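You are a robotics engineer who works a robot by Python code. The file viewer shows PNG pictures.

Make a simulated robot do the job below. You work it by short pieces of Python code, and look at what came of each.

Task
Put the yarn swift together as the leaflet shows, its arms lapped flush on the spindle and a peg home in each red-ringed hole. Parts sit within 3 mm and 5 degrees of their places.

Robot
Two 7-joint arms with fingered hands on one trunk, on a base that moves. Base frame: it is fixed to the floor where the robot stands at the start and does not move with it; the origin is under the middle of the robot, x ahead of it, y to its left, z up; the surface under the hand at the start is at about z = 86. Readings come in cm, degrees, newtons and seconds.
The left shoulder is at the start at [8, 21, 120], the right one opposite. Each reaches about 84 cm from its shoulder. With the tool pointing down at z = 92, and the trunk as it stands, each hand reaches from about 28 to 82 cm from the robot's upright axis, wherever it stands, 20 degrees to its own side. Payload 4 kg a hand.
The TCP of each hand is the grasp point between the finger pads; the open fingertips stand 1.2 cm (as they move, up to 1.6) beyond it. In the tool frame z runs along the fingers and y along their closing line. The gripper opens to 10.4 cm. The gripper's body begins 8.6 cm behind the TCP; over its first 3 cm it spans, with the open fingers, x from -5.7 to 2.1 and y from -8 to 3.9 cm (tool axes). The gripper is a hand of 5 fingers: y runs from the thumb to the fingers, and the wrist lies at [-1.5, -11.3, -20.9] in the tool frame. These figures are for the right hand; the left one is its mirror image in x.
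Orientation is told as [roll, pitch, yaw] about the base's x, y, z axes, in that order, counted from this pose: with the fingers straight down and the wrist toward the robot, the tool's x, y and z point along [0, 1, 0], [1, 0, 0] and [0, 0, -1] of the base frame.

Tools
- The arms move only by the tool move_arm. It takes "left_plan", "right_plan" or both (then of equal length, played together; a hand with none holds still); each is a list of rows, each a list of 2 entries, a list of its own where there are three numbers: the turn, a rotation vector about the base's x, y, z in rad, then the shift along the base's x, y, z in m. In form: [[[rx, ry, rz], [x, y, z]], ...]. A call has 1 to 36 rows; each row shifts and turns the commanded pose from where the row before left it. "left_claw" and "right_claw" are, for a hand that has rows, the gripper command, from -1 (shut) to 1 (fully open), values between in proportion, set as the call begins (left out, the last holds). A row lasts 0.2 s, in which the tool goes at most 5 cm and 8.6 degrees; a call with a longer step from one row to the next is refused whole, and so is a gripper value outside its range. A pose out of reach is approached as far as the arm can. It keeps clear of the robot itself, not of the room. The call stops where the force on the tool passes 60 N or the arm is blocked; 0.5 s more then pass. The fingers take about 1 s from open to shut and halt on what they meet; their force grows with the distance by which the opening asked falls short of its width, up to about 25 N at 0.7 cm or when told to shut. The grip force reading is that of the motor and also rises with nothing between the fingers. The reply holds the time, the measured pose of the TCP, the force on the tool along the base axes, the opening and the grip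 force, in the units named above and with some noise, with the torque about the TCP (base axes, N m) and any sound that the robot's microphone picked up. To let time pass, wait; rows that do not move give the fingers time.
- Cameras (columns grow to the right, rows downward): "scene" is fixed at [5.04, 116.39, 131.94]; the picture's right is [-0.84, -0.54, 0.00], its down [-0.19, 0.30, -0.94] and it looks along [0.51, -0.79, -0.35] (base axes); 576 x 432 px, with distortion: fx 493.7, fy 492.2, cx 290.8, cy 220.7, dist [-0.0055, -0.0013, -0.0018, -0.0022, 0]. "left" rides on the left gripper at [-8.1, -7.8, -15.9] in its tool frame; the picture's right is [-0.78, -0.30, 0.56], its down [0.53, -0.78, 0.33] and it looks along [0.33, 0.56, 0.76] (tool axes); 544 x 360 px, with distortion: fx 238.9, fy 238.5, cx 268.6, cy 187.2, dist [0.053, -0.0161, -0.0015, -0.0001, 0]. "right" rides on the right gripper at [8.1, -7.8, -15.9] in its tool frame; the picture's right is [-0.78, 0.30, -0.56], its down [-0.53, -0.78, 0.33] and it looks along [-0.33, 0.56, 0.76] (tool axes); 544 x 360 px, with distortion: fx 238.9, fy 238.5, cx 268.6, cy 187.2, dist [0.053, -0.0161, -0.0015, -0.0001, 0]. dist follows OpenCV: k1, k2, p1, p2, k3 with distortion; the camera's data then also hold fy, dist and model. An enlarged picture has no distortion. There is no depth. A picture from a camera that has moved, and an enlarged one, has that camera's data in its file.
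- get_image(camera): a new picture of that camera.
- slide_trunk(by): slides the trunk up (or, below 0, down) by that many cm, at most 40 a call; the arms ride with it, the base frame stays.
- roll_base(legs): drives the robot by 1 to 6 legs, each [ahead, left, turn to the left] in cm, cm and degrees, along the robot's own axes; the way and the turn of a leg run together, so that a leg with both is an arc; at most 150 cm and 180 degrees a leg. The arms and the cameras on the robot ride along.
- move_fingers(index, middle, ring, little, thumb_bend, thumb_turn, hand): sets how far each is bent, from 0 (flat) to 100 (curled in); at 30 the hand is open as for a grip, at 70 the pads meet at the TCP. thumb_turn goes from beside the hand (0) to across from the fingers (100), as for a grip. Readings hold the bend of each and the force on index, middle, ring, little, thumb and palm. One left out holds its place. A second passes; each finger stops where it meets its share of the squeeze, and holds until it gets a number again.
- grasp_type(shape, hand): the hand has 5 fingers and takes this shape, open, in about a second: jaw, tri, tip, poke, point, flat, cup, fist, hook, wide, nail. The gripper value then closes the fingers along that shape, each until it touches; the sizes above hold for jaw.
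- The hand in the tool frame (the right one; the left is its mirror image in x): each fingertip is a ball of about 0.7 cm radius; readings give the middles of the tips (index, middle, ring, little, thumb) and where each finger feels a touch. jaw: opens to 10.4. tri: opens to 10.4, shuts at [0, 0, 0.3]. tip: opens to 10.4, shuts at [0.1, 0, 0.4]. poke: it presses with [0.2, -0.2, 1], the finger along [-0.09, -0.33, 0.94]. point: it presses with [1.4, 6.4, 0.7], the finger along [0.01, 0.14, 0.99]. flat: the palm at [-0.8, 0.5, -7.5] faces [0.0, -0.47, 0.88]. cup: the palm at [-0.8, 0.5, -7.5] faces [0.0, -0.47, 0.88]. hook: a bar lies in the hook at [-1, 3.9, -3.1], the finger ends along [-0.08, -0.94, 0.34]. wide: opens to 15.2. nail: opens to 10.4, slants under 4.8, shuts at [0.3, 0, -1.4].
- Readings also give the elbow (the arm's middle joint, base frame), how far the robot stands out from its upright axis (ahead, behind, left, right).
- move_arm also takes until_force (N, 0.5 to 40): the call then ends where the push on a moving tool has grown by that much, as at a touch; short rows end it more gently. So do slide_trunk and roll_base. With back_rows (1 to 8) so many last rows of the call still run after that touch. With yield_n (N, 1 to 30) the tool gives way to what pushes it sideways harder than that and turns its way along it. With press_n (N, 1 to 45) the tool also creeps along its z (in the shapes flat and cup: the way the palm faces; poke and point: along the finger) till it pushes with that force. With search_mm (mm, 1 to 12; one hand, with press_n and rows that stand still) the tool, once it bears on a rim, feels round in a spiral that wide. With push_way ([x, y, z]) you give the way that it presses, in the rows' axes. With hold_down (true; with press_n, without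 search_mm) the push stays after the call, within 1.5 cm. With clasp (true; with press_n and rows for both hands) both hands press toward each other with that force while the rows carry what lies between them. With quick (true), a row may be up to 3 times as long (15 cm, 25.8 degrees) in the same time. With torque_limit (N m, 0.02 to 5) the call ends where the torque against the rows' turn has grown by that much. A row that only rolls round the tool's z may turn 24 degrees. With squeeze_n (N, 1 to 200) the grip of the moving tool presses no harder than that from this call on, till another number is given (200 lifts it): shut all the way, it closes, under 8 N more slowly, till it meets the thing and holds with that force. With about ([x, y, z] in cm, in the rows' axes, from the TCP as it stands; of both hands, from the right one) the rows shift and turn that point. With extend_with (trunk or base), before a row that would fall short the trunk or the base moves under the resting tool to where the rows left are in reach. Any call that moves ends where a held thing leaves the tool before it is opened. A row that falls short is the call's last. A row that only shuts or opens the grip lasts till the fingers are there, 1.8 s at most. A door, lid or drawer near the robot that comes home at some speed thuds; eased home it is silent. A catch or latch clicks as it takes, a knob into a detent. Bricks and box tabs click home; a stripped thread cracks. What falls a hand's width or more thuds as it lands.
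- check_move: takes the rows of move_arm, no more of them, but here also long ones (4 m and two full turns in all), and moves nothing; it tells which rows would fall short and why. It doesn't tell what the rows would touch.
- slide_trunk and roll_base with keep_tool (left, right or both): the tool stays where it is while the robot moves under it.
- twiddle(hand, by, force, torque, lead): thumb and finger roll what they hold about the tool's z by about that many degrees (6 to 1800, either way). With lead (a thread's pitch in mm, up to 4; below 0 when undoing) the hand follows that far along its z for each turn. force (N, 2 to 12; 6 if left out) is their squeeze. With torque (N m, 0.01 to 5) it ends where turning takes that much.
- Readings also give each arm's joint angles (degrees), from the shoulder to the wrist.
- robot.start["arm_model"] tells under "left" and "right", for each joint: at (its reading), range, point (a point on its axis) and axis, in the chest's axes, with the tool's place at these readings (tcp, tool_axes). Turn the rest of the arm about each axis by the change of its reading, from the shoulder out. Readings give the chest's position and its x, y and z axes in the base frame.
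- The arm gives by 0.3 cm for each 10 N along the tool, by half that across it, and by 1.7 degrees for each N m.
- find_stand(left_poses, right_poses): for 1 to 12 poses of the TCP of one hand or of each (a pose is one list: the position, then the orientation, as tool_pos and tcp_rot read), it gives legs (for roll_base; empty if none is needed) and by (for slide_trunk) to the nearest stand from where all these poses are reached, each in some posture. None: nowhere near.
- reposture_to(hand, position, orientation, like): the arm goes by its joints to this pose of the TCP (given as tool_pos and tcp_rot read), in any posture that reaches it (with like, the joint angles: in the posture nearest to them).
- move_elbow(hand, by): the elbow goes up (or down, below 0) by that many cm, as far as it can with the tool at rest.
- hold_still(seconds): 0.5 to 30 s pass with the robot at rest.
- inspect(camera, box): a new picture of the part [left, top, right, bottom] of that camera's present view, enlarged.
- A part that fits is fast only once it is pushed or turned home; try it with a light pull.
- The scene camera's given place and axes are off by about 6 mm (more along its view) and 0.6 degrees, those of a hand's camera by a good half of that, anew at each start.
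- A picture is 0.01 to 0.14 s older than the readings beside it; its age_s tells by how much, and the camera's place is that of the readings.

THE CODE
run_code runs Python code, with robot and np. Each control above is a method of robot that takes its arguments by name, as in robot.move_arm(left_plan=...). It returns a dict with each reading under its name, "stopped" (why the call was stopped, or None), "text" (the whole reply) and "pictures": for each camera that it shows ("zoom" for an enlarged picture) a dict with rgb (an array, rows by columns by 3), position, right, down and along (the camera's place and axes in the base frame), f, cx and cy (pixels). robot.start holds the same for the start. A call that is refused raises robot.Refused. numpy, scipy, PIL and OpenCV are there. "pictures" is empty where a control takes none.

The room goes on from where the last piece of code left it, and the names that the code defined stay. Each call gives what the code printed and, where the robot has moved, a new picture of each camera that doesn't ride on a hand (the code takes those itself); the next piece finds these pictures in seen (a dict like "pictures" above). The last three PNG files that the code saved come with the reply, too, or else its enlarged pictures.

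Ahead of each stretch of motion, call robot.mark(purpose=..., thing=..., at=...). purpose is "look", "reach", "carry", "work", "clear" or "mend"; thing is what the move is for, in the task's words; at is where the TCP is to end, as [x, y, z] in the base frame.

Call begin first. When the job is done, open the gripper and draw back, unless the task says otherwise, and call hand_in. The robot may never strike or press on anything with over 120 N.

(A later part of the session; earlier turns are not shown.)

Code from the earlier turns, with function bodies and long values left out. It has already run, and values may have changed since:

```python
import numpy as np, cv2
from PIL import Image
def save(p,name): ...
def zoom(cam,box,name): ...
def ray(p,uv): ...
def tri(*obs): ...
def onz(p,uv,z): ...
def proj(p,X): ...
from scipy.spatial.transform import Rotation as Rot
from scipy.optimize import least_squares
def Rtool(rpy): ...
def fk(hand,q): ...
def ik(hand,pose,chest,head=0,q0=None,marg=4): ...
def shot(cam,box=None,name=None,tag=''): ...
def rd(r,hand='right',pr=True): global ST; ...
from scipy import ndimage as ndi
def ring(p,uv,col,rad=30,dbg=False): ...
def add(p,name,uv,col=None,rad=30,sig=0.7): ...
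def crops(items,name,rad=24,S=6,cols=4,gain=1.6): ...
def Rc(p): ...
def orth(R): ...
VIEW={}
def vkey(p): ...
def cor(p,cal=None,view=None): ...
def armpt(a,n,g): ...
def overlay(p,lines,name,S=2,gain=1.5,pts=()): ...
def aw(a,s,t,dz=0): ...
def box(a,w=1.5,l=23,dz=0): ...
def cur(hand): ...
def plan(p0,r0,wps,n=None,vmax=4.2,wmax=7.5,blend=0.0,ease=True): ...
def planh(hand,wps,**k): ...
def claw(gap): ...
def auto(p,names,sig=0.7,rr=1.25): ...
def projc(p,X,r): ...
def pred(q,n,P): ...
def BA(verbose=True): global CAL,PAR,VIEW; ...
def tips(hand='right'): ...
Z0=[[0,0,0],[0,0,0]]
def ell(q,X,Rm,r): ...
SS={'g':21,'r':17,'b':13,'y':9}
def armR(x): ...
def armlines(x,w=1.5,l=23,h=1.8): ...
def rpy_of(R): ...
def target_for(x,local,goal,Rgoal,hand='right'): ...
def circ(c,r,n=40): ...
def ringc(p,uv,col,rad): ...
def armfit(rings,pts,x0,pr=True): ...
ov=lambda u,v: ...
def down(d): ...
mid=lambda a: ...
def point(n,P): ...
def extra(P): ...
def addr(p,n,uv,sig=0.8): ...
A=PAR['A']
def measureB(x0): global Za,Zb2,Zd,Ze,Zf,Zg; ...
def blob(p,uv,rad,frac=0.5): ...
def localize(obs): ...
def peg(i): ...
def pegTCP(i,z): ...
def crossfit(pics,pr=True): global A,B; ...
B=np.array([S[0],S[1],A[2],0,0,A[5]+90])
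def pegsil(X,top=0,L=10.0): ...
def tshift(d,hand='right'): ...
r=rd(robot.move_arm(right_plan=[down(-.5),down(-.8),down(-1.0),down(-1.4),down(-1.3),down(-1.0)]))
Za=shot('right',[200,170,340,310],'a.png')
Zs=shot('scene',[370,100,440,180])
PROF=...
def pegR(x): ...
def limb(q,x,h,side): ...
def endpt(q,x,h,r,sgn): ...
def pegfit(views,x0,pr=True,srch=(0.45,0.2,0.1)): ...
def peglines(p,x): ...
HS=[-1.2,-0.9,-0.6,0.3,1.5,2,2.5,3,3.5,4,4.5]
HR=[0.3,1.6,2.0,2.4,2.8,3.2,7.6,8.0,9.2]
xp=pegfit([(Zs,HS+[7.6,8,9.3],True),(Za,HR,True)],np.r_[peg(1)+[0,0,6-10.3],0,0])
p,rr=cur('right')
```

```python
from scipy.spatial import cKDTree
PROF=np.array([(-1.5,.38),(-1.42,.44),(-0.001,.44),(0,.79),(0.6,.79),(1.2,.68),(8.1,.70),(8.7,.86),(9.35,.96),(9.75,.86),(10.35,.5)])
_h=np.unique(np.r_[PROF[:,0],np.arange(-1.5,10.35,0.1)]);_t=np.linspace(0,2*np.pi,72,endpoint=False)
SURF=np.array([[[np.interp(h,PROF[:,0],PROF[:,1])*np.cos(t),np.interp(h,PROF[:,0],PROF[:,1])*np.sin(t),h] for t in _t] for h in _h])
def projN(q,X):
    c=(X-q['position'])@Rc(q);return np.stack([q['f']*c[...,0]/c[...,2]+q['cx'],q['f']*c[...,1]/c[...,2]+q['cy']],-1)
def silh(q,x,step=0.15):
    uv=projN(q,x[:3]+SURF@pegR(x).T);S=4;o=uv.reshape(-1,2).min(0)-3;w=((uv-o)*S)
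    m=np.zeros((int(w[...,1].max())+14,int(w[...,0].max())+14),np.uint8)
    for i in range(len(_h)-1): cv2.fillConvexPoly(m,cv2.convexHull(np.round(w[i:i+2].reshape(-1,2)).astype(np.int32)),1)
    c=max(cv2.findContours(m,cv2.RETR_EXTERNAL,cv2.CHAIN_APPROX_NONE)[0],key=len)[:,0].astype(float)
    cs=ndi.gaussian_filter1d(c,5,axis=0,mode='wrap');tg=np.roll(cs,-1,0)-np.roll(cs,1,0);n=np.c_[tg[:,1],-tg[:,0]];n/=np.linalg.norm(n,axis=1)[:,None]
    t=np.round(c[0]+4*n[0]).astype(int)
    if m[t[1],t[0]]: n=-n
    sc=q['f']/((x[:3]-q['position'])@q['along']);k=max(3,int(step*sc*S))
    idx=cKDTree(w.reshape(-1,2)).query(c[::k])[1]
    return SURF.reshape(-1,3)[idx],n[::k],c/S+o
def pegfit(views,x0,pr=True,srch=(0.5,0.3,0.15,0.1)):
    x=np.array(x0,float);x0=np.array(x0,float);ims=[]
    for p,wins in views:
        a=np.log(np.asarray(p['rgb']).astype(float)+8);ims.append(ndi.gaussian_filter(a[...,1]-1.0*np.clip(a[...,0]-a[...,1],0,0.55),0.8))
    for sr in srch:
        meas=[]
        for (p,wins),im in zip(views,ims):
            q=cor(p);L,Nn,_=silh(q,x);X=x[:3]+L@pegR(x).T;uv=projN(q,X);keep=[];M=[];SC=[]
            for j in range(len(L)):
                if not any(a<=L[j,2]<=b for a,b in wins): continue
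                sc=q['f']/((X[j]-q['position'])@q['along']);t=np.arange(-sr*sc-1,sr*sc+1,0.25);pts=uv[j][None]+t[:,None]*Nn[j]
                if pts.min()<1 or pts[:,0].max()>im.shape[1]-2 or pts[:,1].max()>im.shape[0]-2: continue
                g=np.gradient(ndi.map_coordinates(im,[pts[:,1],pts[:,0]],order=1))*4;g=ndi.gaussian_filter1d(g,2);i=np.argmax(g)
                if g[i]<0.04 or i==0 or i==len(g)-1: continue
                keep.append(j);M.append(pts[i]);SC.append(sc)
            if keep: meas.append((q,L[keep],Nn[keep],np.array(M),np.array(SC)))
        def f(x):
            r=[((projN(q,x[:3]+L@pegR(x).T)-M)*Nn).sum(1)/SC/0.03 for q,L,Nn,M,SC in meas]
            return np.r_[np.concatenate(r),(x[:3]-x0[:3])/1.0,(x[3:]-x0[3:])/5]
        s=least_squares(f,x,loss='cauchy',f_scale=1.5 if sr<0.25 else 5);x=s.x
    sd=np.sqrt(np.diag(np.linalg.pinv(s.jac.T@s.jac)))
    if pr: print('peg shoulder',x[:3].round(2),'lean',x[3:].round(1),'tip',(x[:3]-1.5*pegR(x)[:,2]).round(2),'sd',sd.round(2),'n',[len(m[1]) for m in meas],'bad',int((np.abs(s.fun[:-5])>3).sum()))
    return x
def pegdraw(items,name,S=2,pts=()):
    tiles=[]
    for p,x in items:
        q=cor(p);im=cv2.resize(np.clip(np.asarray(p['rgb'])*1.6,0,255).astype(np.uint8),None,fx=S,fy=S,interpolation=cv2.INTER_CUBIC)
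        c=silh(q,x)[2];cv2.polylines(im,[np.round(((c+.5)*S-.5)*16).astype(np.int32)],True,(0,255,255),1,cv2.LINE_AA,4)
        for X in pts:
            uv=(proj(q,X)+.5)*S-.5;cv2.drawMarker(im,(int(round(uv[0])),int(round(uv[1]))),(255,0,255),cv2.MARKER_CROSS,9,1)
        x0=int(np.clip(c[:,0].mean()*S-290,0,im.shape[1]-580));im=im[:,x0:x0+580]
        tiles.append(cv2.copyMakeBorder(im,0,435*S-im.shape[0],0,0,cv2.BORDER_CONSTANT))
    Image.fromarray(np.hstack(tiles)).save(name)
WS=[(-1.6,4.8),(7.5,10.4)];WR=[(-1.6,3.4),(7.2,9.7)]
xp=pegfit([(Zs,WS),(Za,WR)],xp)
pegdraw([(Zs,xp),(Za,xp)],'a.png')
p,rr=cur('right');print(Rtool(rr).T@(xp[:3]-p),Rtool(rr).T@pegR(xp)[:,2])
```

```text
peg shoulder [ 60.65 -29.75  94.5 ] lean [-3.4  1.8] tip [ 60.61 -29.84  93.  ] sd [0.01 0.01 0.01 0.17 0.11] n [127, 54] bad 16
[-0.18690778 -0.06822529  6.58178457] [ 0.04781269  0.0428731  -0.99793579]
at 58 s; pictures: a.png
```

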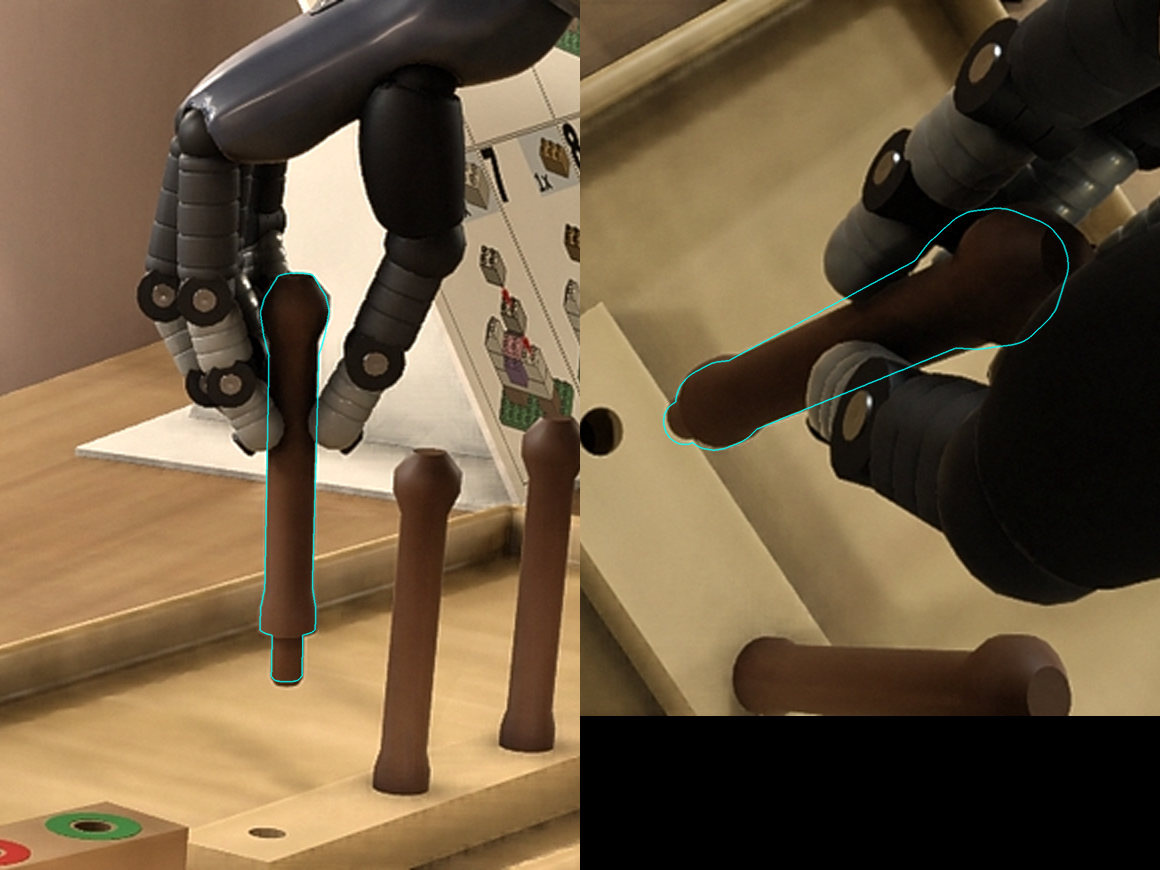

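```python
Zq=shot('scene',[385,128,437,183]);q=cor(Zq)
a=np.log(np.asarray(Zq['rgb']).astype(float)+8);im=ndi.gaussian_filter(a[...,1]-np.clip(a[...,0]-a[...,1],0,0.55),0.8)
def widths(q,im,x,hs):
    out=[]
    for h in hs:
        X,C=limb(q,x,h,1);n3=(X-C)/np.linalg.norm(X-C);t=np.arange(0.2,1.25,0.005);w=[]
        for s in(-1,1):
            pts=projN(q,C+s*t[:,None]*n3);g=np.gradient(ndi.map_coordinates(im,[pts[:,1],pts[:,0]],order=3));w.append(t[np.argmax(g)])
        out.append((round(h,2),round(sum(w)/2,2),round((w[1]-w[0])/2,2)))
    return out
print(widths(q,im,np.r_[peg(2)-[0,0,10.3],0,0],np.r_[np.arange(0,2,.2),np.arange(2,7.5,1),np.arange(7.4,10.5,.2)]))
print(widths(q,im,xp,np.arange(-1.6,2,.2)))
xs=np.r_[peg(2)-[0,0,10.3],0,0]
pegdraw([(Zq,xs),(Za,xs)],'a.png')
```

```text
[(np.float64(0.0), np.float64(0.83), np.float64(-0.03)), (np.float64(0.2), np.float64(0.83), np.float64(-0.03)), (np.float64(0.4), np.float64(0.84), np.float64(-0.03)), (np.float64(0.6), np.float64(0.82), np.float64(-0.03)), (np.float64(0.8), np.float64(0.76), np.float64(-0.03)), (np.float64(1.0), np.float64(0.71), np.float64(-0.03)), (np.float64(1.2), np.float64(0.68), np.float64(-0.02)), (np.float64(1.4), np.float64(0.68), np.float64(-0.03)), (np.float64(1.6), np.float64(0.69), np.float64(-0.03)), (np.float64(1.8), np.float64(0.68), np.float64(-0.02)), (np.float64(2.0), np.float64(0.68), np.float64(-0.03)), (np.float64(3.0), np.float64(0.68), np.float64(-0.02)), (np.float64(4.0), np.float64(0.68), np.float64(-0.02)), (np.float64(5.0), np.float64(0.69), np.float64(-0.02)), (np.float64(6.0), np.float64(0.66), np.float64(0.0)), (np.float64(7.0), np.float64(0.67), np.float64(-0.01)), (np.float64(7.4), np.float64(0.68), np.float64(-0.01)), (np.float64(7.6), np.float64(0.67), np.float64(-0.01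)), (np.float64(7.8), np.float64(0.68), np.float64(-0.01)), (np.float64(8.0), np.float64(0.68), np.float64(-0.01)), (np.float64(8.2), np.float64(0.67), np.float64(-0.01)), (np.float64(8.4), np.float64(0.69), np.float64(-0.01)), (np.float64(8.6), np.float64(0.77), np.float64(0.0)), (np.float64(8.8), np.float64(0.85), np.float64(-0.01)), (np.float64(9.0), np.float64(0.94), np.float64(-0.01)), (np.float64(9.2), np.float64(0.97), np.float64(-0.0)), (np.float64(9.4), np.float64(0.98), np.float64(-0.0)), (np.float64(9.6), np.float64(0.98), np.float64(-0.0)), (np.float64(9.8), np.float64(0.8), np.float64(-0.12)), (np.float64(10.0), np.float64(0.65), np.float64(-0.11)), (np.float64(10.2), np.float64(0.42), np.float64(0.0)), (np.float64(10.4), np.float64(0.29), np.float64(0.03))]
[(np.float64(-1.6), np.float64(0.38), np.float64(0.01)), (np.float64(-1.4), np.float64(0.45), np.float64(0.01)), (np.float64(-1.2), np.float64(0.45), np.float64(0.01)), (np.float64(-1.0), np.float64(0.45), np.float64(0.01)), (np.float64(-0.8), np.float64(0.45), np.float64(0.01)), (np.float64(-0.6), np.float64(0.44), np.float64(0.01)), (np.float64(-0.4), np.float64(0.44), np.float64(0.02)), (np.float64(-0.2), np.float64(0.89), np.float64(-0.21)), (np.float64(-0.0), np.float64(0.8), np.float64(0.03)), (np.float64(0.2), np.float64(0.8), np.float64(0.02)), (np.float64(0.4), np.float64(0.79), np.float64(0.01)), (np.float64(0.6), np.float64(0.76), np.float64(0.0)), (np.float64(0.8), np.float64(0.72), np.float64(-0.01)), (np.float64(1.0), np.float64(0.69), np.float64(0.0)), (np.float64(1.2), np.float64(0.67), np.float64(0.0)), (np.float64(1.4), np.float64(0.67), np.float64(-0.0)), (np.float64(1.6), np.float64(0.68), np.float64(0.0)), (np.float64(1.8), np.float64(0.68), np.float64(0.01))]
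at 58 s; pictures: a.png
```

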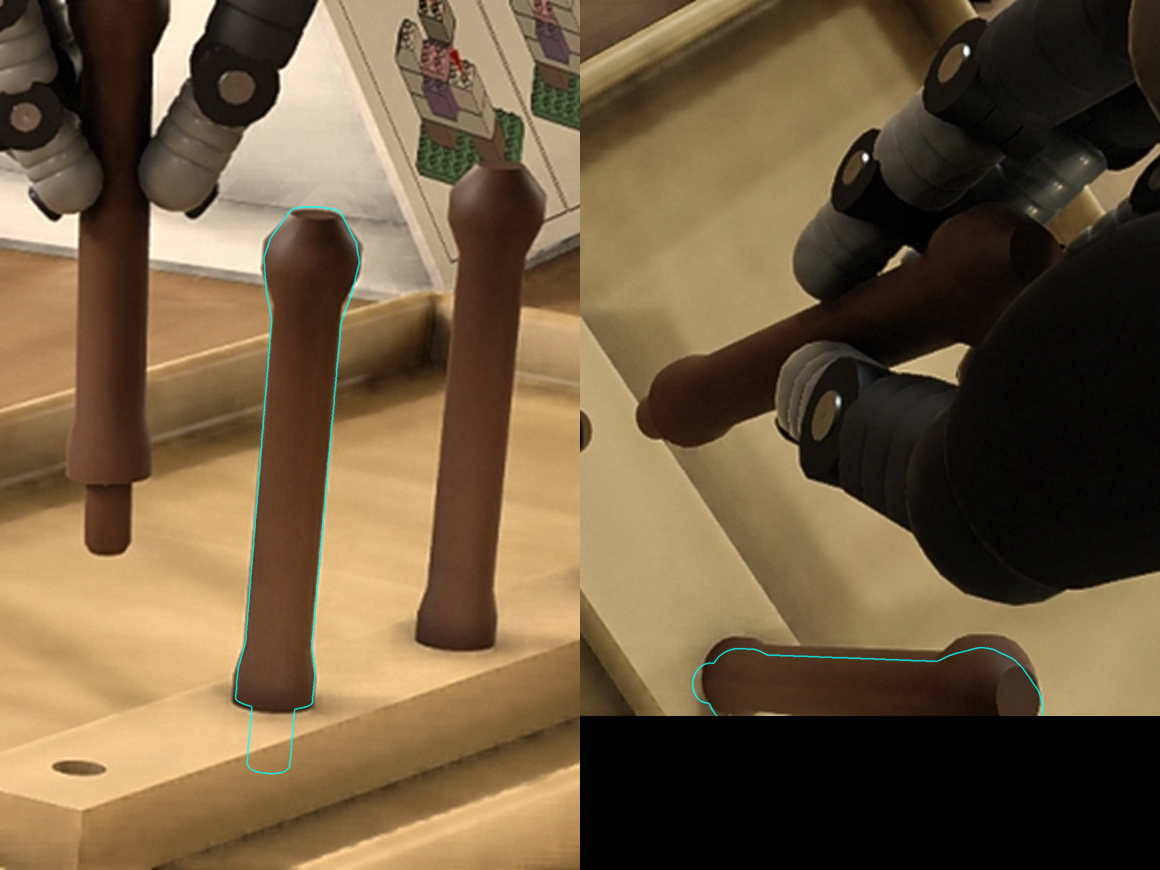

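```python
PROF=np.array([(-1.55,.37),(-1.42,.45),(-0.001,.45),(0,.82),(0.6,.82),(1.15,.68),(8.35,.68),(9.05,.97),(9.6,.98),(10.3,.5)])
_h=np.unique(np.r_[PROF[:,0],np.arange(-1.5,10.3,0.1)])
SURF=np.array([[[np.interp(h,PROF[:,0],PROF[:,1])*np.cos(t),np.interp(h,PROF[:,0],PROF[:,1])*np.sin(t),h] for t in _t] for h in _h])
def pegfit(views,x0,pr=True,srch=(0.5,0.3,0.15,0.1),free=0.0):
    x=np.array(x0[:5],float);x0=x.copy();ims=[];d=np.zeros(3)
    for p,wins in views:
        a=np.log(np.asarray(p['rgb']).astype(float)+8);ims.append(ndi.gaussian_filter(a[...,1]-1.0*np.clip(a[...,0]-a[...,1],0,0.55),0.8))
    for sr in srch:
        meas=[]
        for (p,wins),im in zip(views,ims):
            q=cor(p);fr=1.0*(p['cam']=='right');xx=np.r_[x[:3]+fr*d,x[3:]];L,Nn,_=silh(q,xx);X=xx[:3]+L@pegR(x).T;uv=projN(q,X);keep=[];M=[];SC=[]
            for j in range(len(L)):
                if not any(a<=L[j,2]<=b for a,b in wins): continue
                sc=q['f']/((X[j]-q['position'])@q['along']);t=np.arange(-sr*sc-1,sr*sc+1,0.25);pts=uv[j][None]+t[:,None]*Nn[j]
                if pts.min()<1 or pts[:,0].max()>im.shape[1]-2 or pts[:,1].max()>im.shape[0]-2: continue
                g=np.gradient(ndi.map_coordinates(im,[pts[:,1],pts[:,0]],order=1))*4;g=ndi.gaussian_filter1d(g,2);i=np.argmax(g)
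                if g[i]<0.04 or i==0 or i==len(g)-1: continue
                keep.append(j);M.append(pts[i]);SC.append(sc)
            if keep: meas.append((q,L[keep],Nn[keep],np.array(M),np.array(SC),fr))
        def f(y):
            r=[((projN(q,y[:3]+fr*y[5:]+L@pegR(y).T)-M)*Nn).sum(1)/SC/0.03 for q,L,Nn,M,SC,fr in meas]
            return np.r_[np.concatenate(r),(y[:3]-x0[:3])/1.0,(y[3:5]-x0[3:])/5,y[5:]/max(free,0.005)]
        s=least_squares(f,np.r_[x,d],loss='cauchy',f_scale=1.5 if sr<0.25 else 5);x=s.x[:5];d=s.x[5:]
    sd=np.sqrt(np.diag(np.linalg.pinv(s.jac.T@s.jac)))
    if pr: print('peg shoulder',x[:3].round(2),'lean',x[3:].round(1),'tip',(x[:3]-1.55*pegR(x)[:,2]).round(2),'d',d.round(2),'sd',sd[:5].round(2),'n',[len(m[1]) for m in meas],'bad',int((np.abs(s.fun[:-8])>3).sum()))
    global DV;DV=d
    return x
xp=pegfit([(Zs,WS),(Za,WR)],xp,free=0.12)
pegdraw([(Zs,xp),(Za,np.r_[xp[:3]+DV,xp[3:]])],'a.png')
def hole(arm,s): return arm[:3]+armR(arm)@[0,s,0]
def peg_target(xp,goal,dyaw=0):
    p,rr=cur('right');Rp=pegR(xp);tip=xp[:3]-1.55*Rp[:,2]
    dR=Rot.from_euler('z',dyaw,degrees=True).as_matrix()@Rp.T
    return np.array(goal)+dR@(p-tip),rpy_of(dR@Rot.from_euler('xyz',rr,degrees=True).as_matrix())
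H1=hole(B,-17);print('H1',H1,B,A)
pt,rt=peg_target(xp,H1+[0,0,1.2],5);print(pt,rt)
p,rr=cur('right')
rp=plan(p,rr,[(p+[2.5,2,3.5],rr),([pt[0]-1,pt[1]-2,105],rt),(pt,rt)],vmax=3.8,blend=2.5)
print(len(rp),robot.check_move(right_plan=rp)['text'])
```

```text
peg shoulder [ 60.43 -29.18  94.59] lean [-1.7  2.6] tip [ 60.36 -29.22  93.04] d [ 0.26 -0.52  0.19] sd [0.09 0.23 0.05 0.14 0.09] n [137, 60] bad 3
H1 [81.12390004  3.79525084 93.92813055] [65.35995669 10.15889487 93.88203395 -0.1553614   0.66045652 68.01688248] [ 6.54088731e+01  1.00928122e+01  9.38594293e+01  1.04449287e-02
 -9.97482877e-01 -2.10470985e+01]
[ 81.13642376   3.25027886 103.15826356] [ 0.86249301 -2.75092062 19.97856812]
13 every row is in reach
right fingertips at the last pose, as now bent (base frame): [[81.9, 4.1, 102.6], [82.6, 2.5, 102.7], [82.7, 0.7, 102.9], [83.3, -0.6, 104.1], [80.1, 2.8, 102.7]]
at 58 s; pictures: scene, a.png
```

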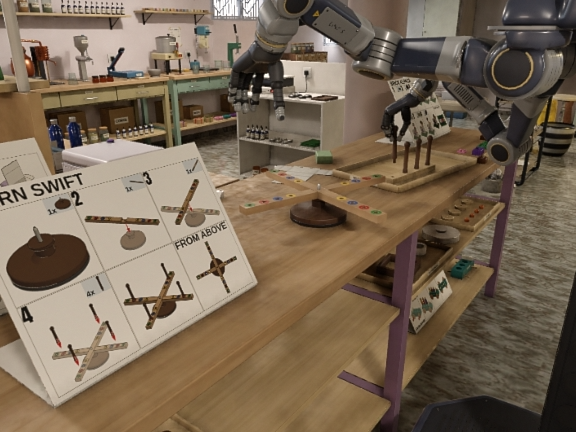

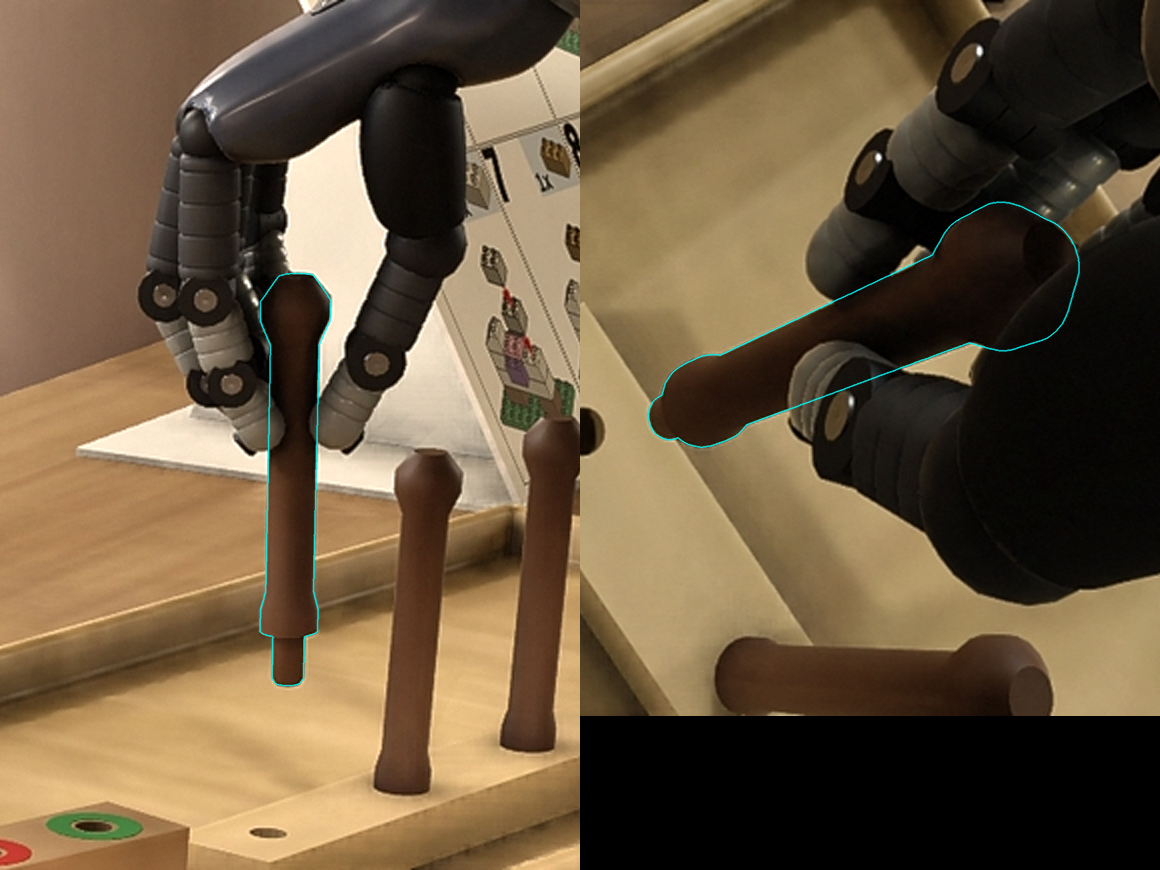

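```python
xq=np.r_[60.72,-29.73,94.6,xp[3:]]
pt,rt=peg_target(xq,H1+[0,0,1.2],5)
p,rr=cur('right')
rp=plan(p,rr,[(p+[2.5,2,3.5],rr),([pt[0]-1,pt[1]-2,105],rt),(pt,rt)],vmax=3.8,blend=2.5)
r=rd(robot.move_arm(right_plan=rp));print(pt,rt,r['right_fingertips'],r.get('right_touch'))
def boxaround(cam,X,hw,hh=None):
    p=robot.get_image(camera=cam)['pictures'][cam];p['cam']=cam;u,v=proj(cor(p),X);hh=hh or hw;H,W=p['rgb'].shape[:2]
    return [max(0,u-hw),max(0,v-hh),min(W,u+hw),min(H,v+hh)]
def pegviews(H):
    global Zs,Za,Zw,Zl
    Zs=shot('scene',boxaround('scene',H+[0,0,6],36,36));Za=shot('right',[200,170,340,310]);Zw=shot('right',[120,150,330,355])
    try: Zl=shot('left',boxaround('left',H+[0,0,4],55))
    except Exception as e: print(e);Zl=None
pegviews(H1)
save(Zw,'a.png');save(Zs,'b.png');save(Zl,'c.png')
```

```text
t 61.4 stop None
right pos [80.94, 3.62, 103.0] rot [0.9, -3.2, 19.7] F [-0.8, -0.1, -0.5] T [0.01, 0.02, 0.01] gap 0.9 grip 5.4 ff [1.4, 1.9, 0.0, 0.1, 1.9, 0.0] q [-2.9, 67.4, -40.4, 47.9, 29.7, -65.8, 14.2] elb [46.09, -18.76, 114.01]
[ 80.8001996    3.7755366  103.15316949] [ 0.86249301 -2.75092062 19.97856812] [[0.65, 0.9, 0.4], [-1.12, 0.99, 0.26], [-2.76, 0.58, 0.13], [-4.3, 0.7, -1.22], [0.0, -1.3, 0.22]] [[0.17, 0.51, 0.38], [-0.81, 0.59, 0.28], None, None, [-0.14, -0.57, 0.21]]
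at 61 s; pictures: scene, a.png, b.png, c.png
```

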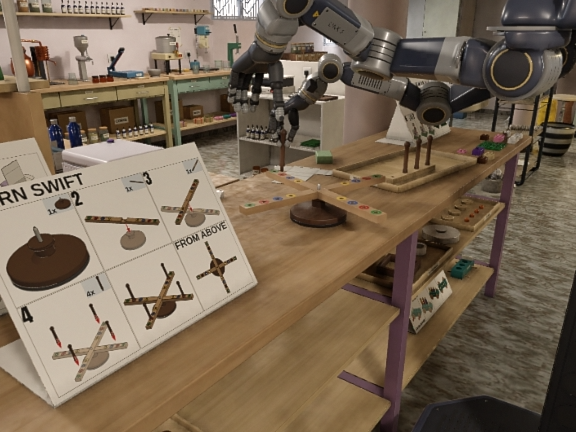

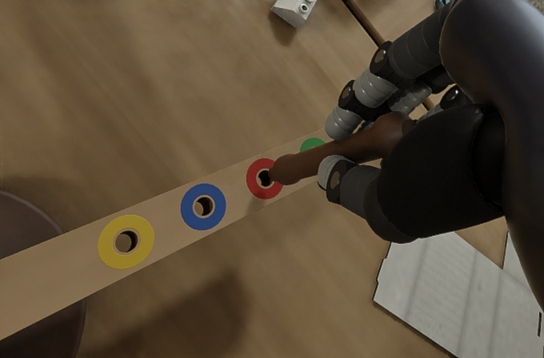

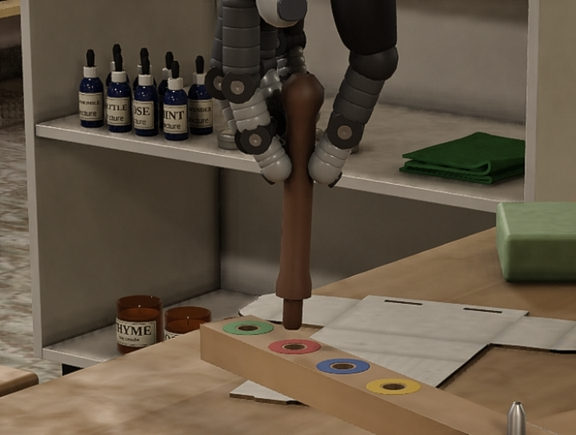

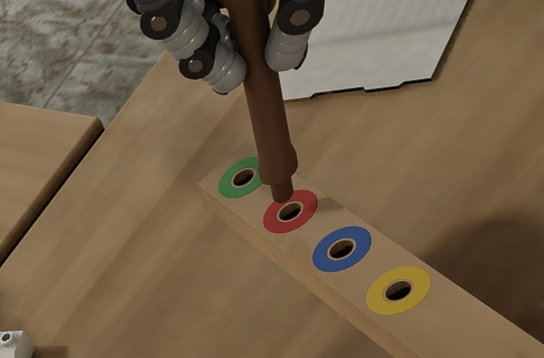

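```python
def localize(obs,pr=True):
    k=vkey(obs[0][0]);VIEW[k]=np.zeros(6);data=[]
    for p,X,col in obs:
        q=cor(p);uv=proj(q,X);rad=int(2.0*p['f']/((X-q['position'])@q['along']))+4
        try: c,M=ringc(p,uv,col,rad)
        except Exception: continue
        c2,M2=ell(q,X,np.eye(3),1.25)
        if np.abs(M-M2).max()>1.5+0.03*M2.max(): 
            if pr: print('skip',p['cam'],col,np.abs(M-M2).max().round(1))
            continue
        data.append((p,X,c))
    if not data: print('no rings',k[0]);return
    def f(v): return np.r_[np.concatenate([(projc(cor(p,None,{k:v}),X,1.25)-c)/0.6 for p,X,c in data]),v/np.array([.1,.1,.1,.08,.08,.08])]
    s=least_squares(f,np.zeros(6));VIEW[k]=s.x
    if pr: print('view',k[0],s.x.round(2),'res',s.fun[:-6].round(1))
def rings_of(arm,sg,cols='grby'): return [(hole(arm,sg*SS[c]),c) for c in cols]
localize([(Zs,X,c) for X,c in rings_of(B,-1)]);localize([(Zw,X,c) for X,c in rings_of(B,-1,'by')]);localize([(Zl,X,c) for X,c in rings_of(B,-1,'rby')])
xp=pegfit([(Zs,[(-1.6,4.8)]),(Za,WR),(Zl,[(-1.6,4.8)])],np.r_[H1+[0,0,2.6],0,0],free=0.0)
pegdraw([(Zs,xp),(Za,xp),(Zl,xp)],'a.png',pts=[H1]);print('tip - hole',(xp[:3]-1.55*pegR(xp)[:,2]-H1).round(2))
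```

```text
view scene [-0.01 -0.    0.01  0.   -0.    0.  ] res [ 0.6  0.  -0.3 -0.1  0.2  0.3 -0.4 -0.1]
view right [-0.1   0.05 -0.05 -0.02 -0.03  0.01] res [-0.2  0.3 -0.1 -0.2]
view left [ 0.01  0.04 -0.02  0.01  0.    0.02] res [-0.5 -1.3  0.4  0.5  0.1  0.8]
peg shoulder [81.2   3.73 96.4 ] lean [ 2.4 -1.9] tip [81.25  3.8  94.86] d [ 0.   -0.04  0.  ] sd [0.01 0.02 0.02 0.18 0.18] n [92, 61, 85] bad 4
tip - hole [0.13 0.   0.93]
at 61 s; pictures: a.png
```

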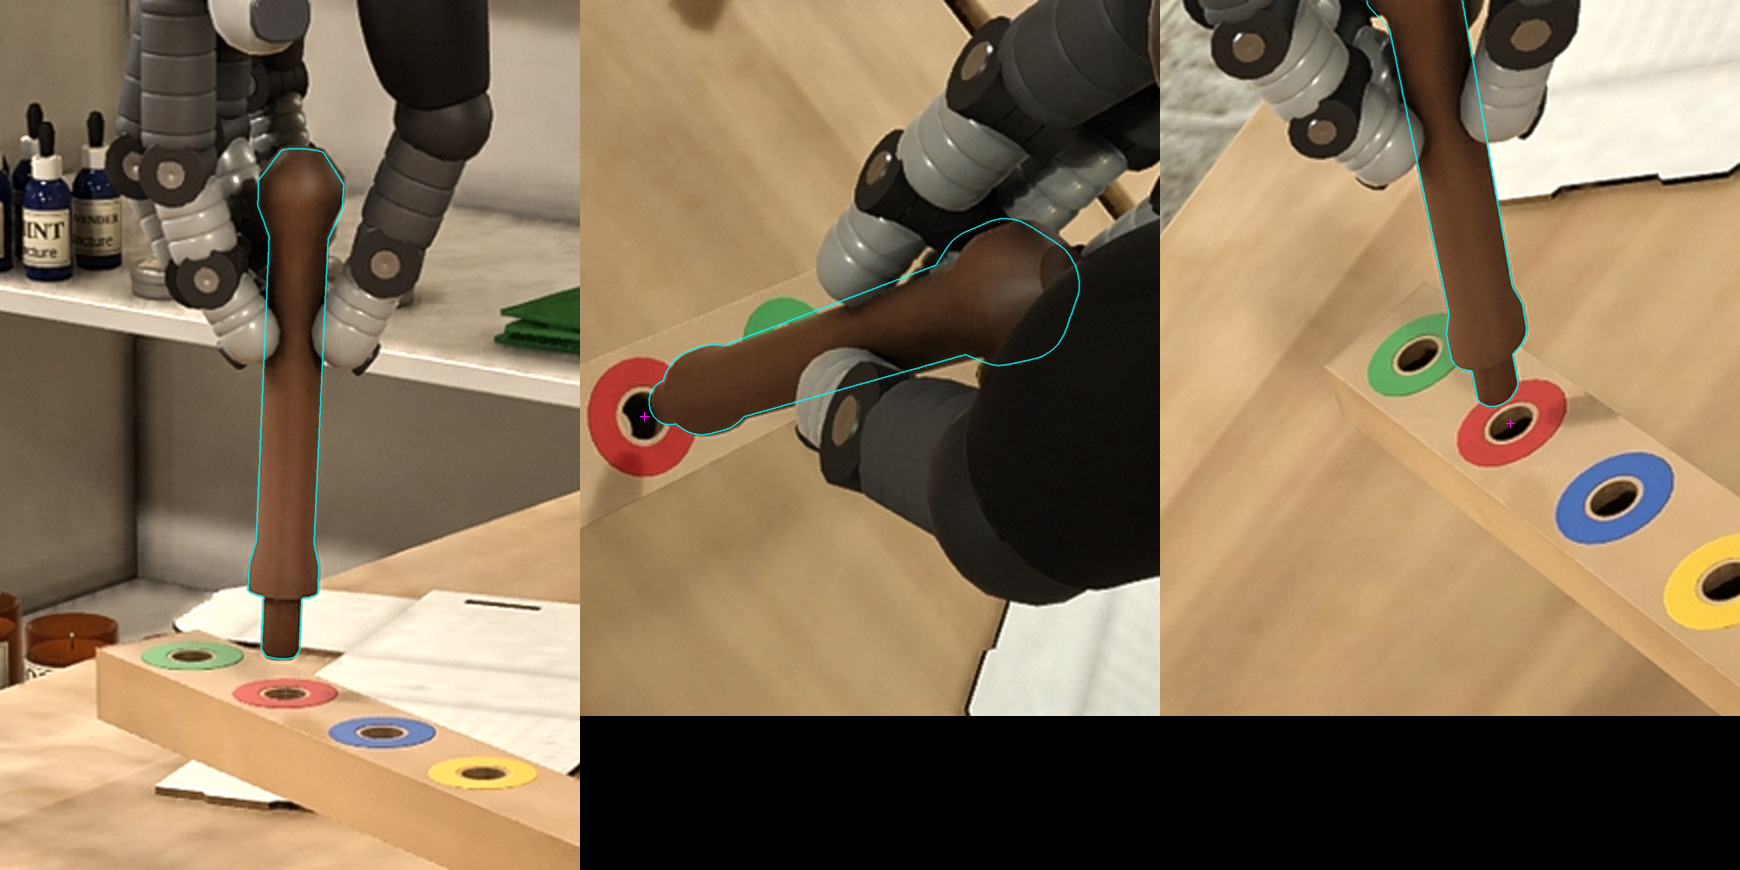

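```python
def pegmeasure(arm,sg,x0,draw=True,useleft=True,ws=((-1.6,4.8),)):
    H=hole(arm,sg*17);pegviews(H)
    localize([(Zs,X,c) for X,c in rings_of(arm,sg)],False)
    qw=cor(Zw);vis=[(Zw,X,c) for X,c in rings_of(arm,sg) if 25<proj(qw,X)[0]<520 and 25<proj(qw,X)[1]<335]
    localize(vis)
    V=[(Zs,list(ws)),(Za,WR)]
    if useleft and Zl is not None: localize([(Zl,X,c) for X,c in rings_of(arm,sg)],False);V.append((Zl,list(ws)))
    x=pegfit(V,x0)
    if draw: pegdraw([(v[0],x) for v in V],'a.png',pts=[H])
    print('tip - hole',(x[:3]-1.55*pegR(x)[:,2]-H).round(2));return x
pt,rt=peg_target(xp,H1+[0,0,0.3]);p,rr=cur('right');print(pt-p,rt-rr)
r=rd(robot.move_arm(right_plan=plan(p,rr,[(pt,rt)],n=3)))
xp=pegmeasure(B,-1,np.r_[H1+[0,0,1.85],0,0])
```

```text
[ 0.14138847  0.34067753 -0.6220311 ] [-1.64868149  2.58814809  0.05485052]
t 62.5 stop None
right pos [81.09, 4.04, 102.53] rot [-0.8, -0.5, 19.7] F [-0.5, 0.7, -0.2] T [0.05, -0.01, 0.0] gap 0.74 grip 2.6 ff [2.5, 2.7, 0.1, 0.0, 2.6, 0.0] q [-5.5, 69.9, -40.7, 42.2, 29.9, -66.2, 13.3] elb [46.63, -17.64, 115.35]
skip right g 11.3
skip right r 2.3
view right [-0.04  0.08 -0.04 -0.02 -0.01 -0.  ] res [ 0.   0.4 -0.1 -0.1]
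peg shoulder [81.23  3.57 95.78] lean [-2.   0.6] tip [81.21  3.52 94.23] d [-0.   -0.01  0.  ] sd [0.01 0.01 0.01 0.12 0.14] n [95, 53, 78] bad 3
tip - hole [ 0.08 -0.28  0.3 ]
at 63 s; pictures: scene, a.png
```

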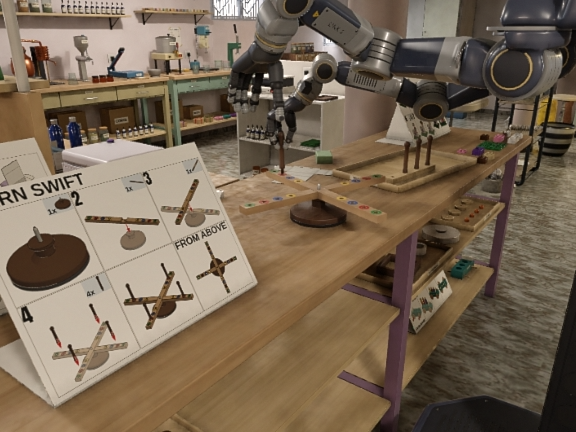

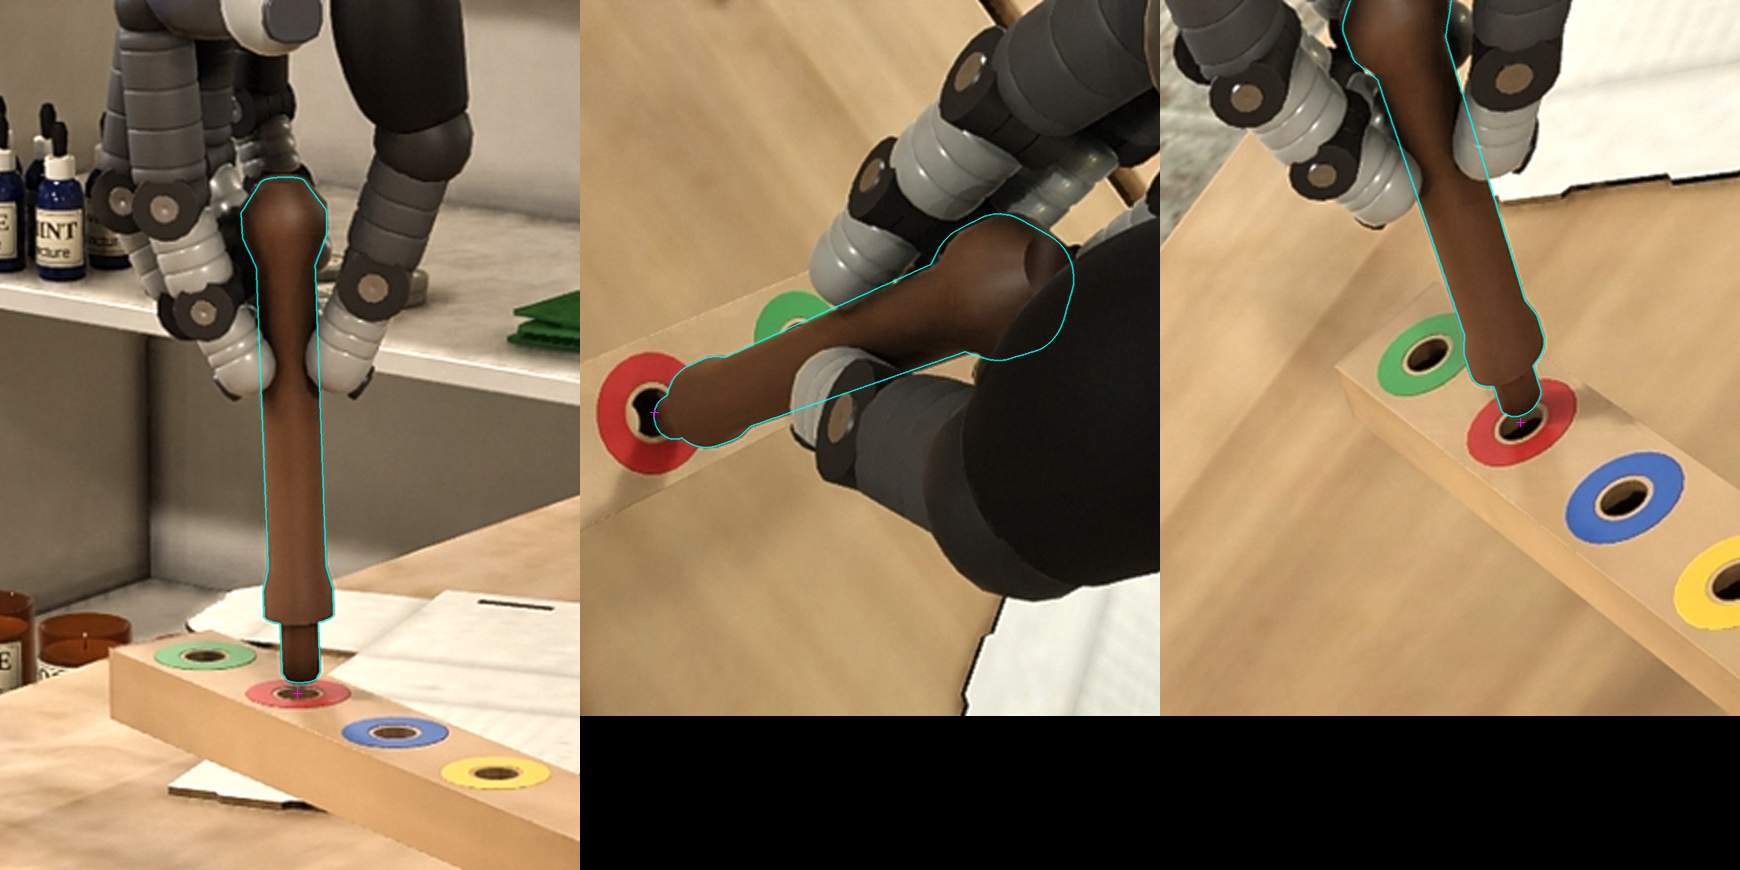

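```python
e=H1-(xp[:3]-1.55*pegR(xp)[:,2])
r=rd(robot.move_arm(right_plan=[[[0,0,0],[e[0]/200,e[1]/200,0]]]*2+[down(.1),down(.2),down(.25),down(.25)],until_force=2.5))
xp=pegmeasure(B,-1,np.r_[H1+[0,0,1.05],xp[3:]],ws=((-0.7,4.8),))
```

```text
t 64.1 stop None
right pos [80.97, 4.47, 101.37] rot [-0.8, -0.5, 19.7] F [-0.4, 0.6, -0.1] T [0.0, -0.04, 0.01] gap 0.75 grip 2.8 ff [1.8, 2.3, 0.1, 0.0, 2.0, 0.0] q [-5.9, 68.9, -40.9, 42.2, 29.3, -65.3, 13.8] elb [46.28, -17.31, 114.49]
skip right g 13.5
view right [ 0.01  0.06 -0.12 -0.02  0.   -0.  ] res [ 1.3 -0.2 -0.5  0.3 -0.6  0.1]
peg shoulder [81.14  3.82 94.89] lean [-3.9 -0.3] tip [81.14  3.71 93.35] d [ 0. -0.  0.] sd [0.01 0.02 0.02 0.14 0.17] n [78, 43, 57] bad 4
tip - hole [ 0.02 -0.08 -0.58]
at 64 s; pictures: scene, a.png
```

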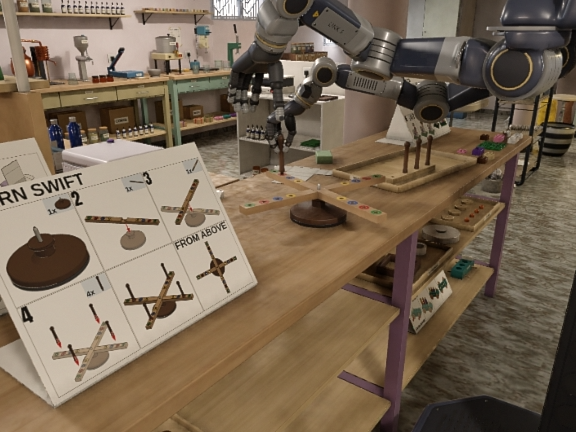

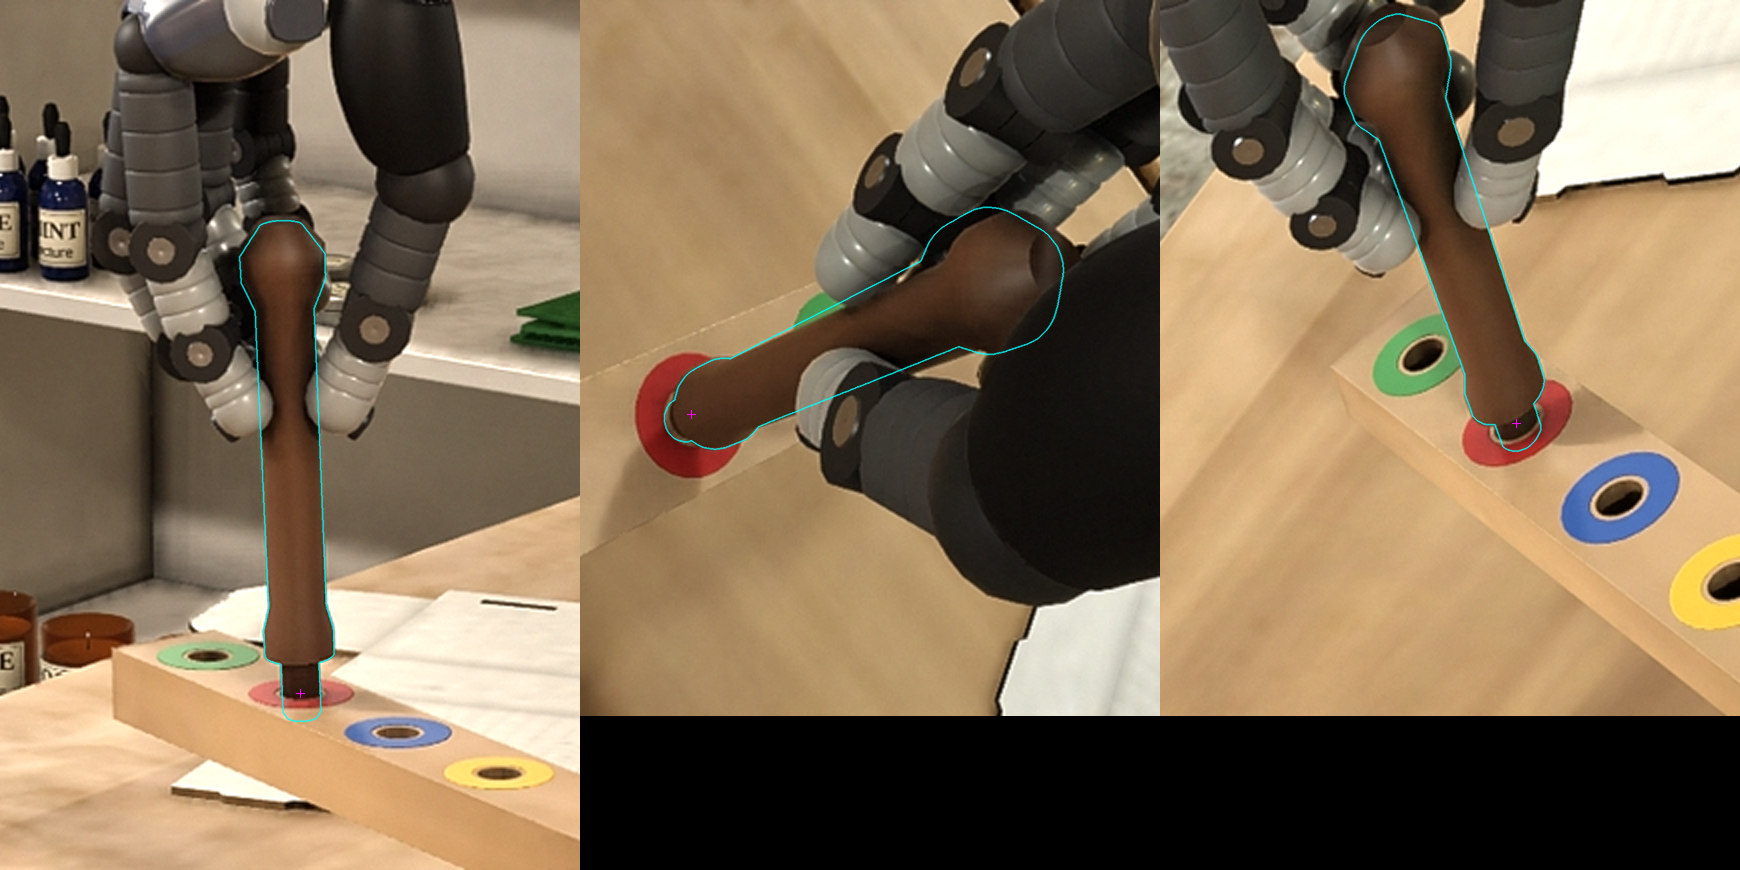

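```python
robot.mark(purpose='work',thing='first peg',at=[81.0,4.1,100.35])
r=rd(robot.move_arm(right_plan=[[[0,0,0],[0,-0.0012,-0.0025]]]*3+[down(.2),down(.1)],until_force=2.5))
xp=pegmeasure(B,-1,np.r_[H1+[0,0,0.05],0,0],ws=((0.05,4.8),))
```

```text
t 65.4 stop None
right pos [80.99, 3.95, 100.57] rot [-0.7, -0.5, 19.7] F [0.1, 0.9, -0.3] T [0.01, 0.01, 0.0] gap 0.75 grip 3.6 ff [1.8, 2.1, 0.1, 0.1, 2.1, 0.1] q [-5.4, 67.8, -40.9, 42.2, 29.1, -64.2, 13.3] elb [46.0, -17.6, 114.35]
skip right g 6.7
view right [ 0.03  0.04 -0.1  -0.02  0.01  0.  ] res [ 1.   0.   0.   0.1 -0.7  0. ]
peg shoulder [81.08  3.8  94.03] lean [-0.1  0.8] tip [81.06  3.79 92.48] d [-0.07  0.    0.  ] sd [0.02 0.02 0.04 0.17 0.21] n [64, 53, 48] bad 7
tip - hole [-0.06 -0.   -1.45]
at 65 s; pictures: scene, a.png
```

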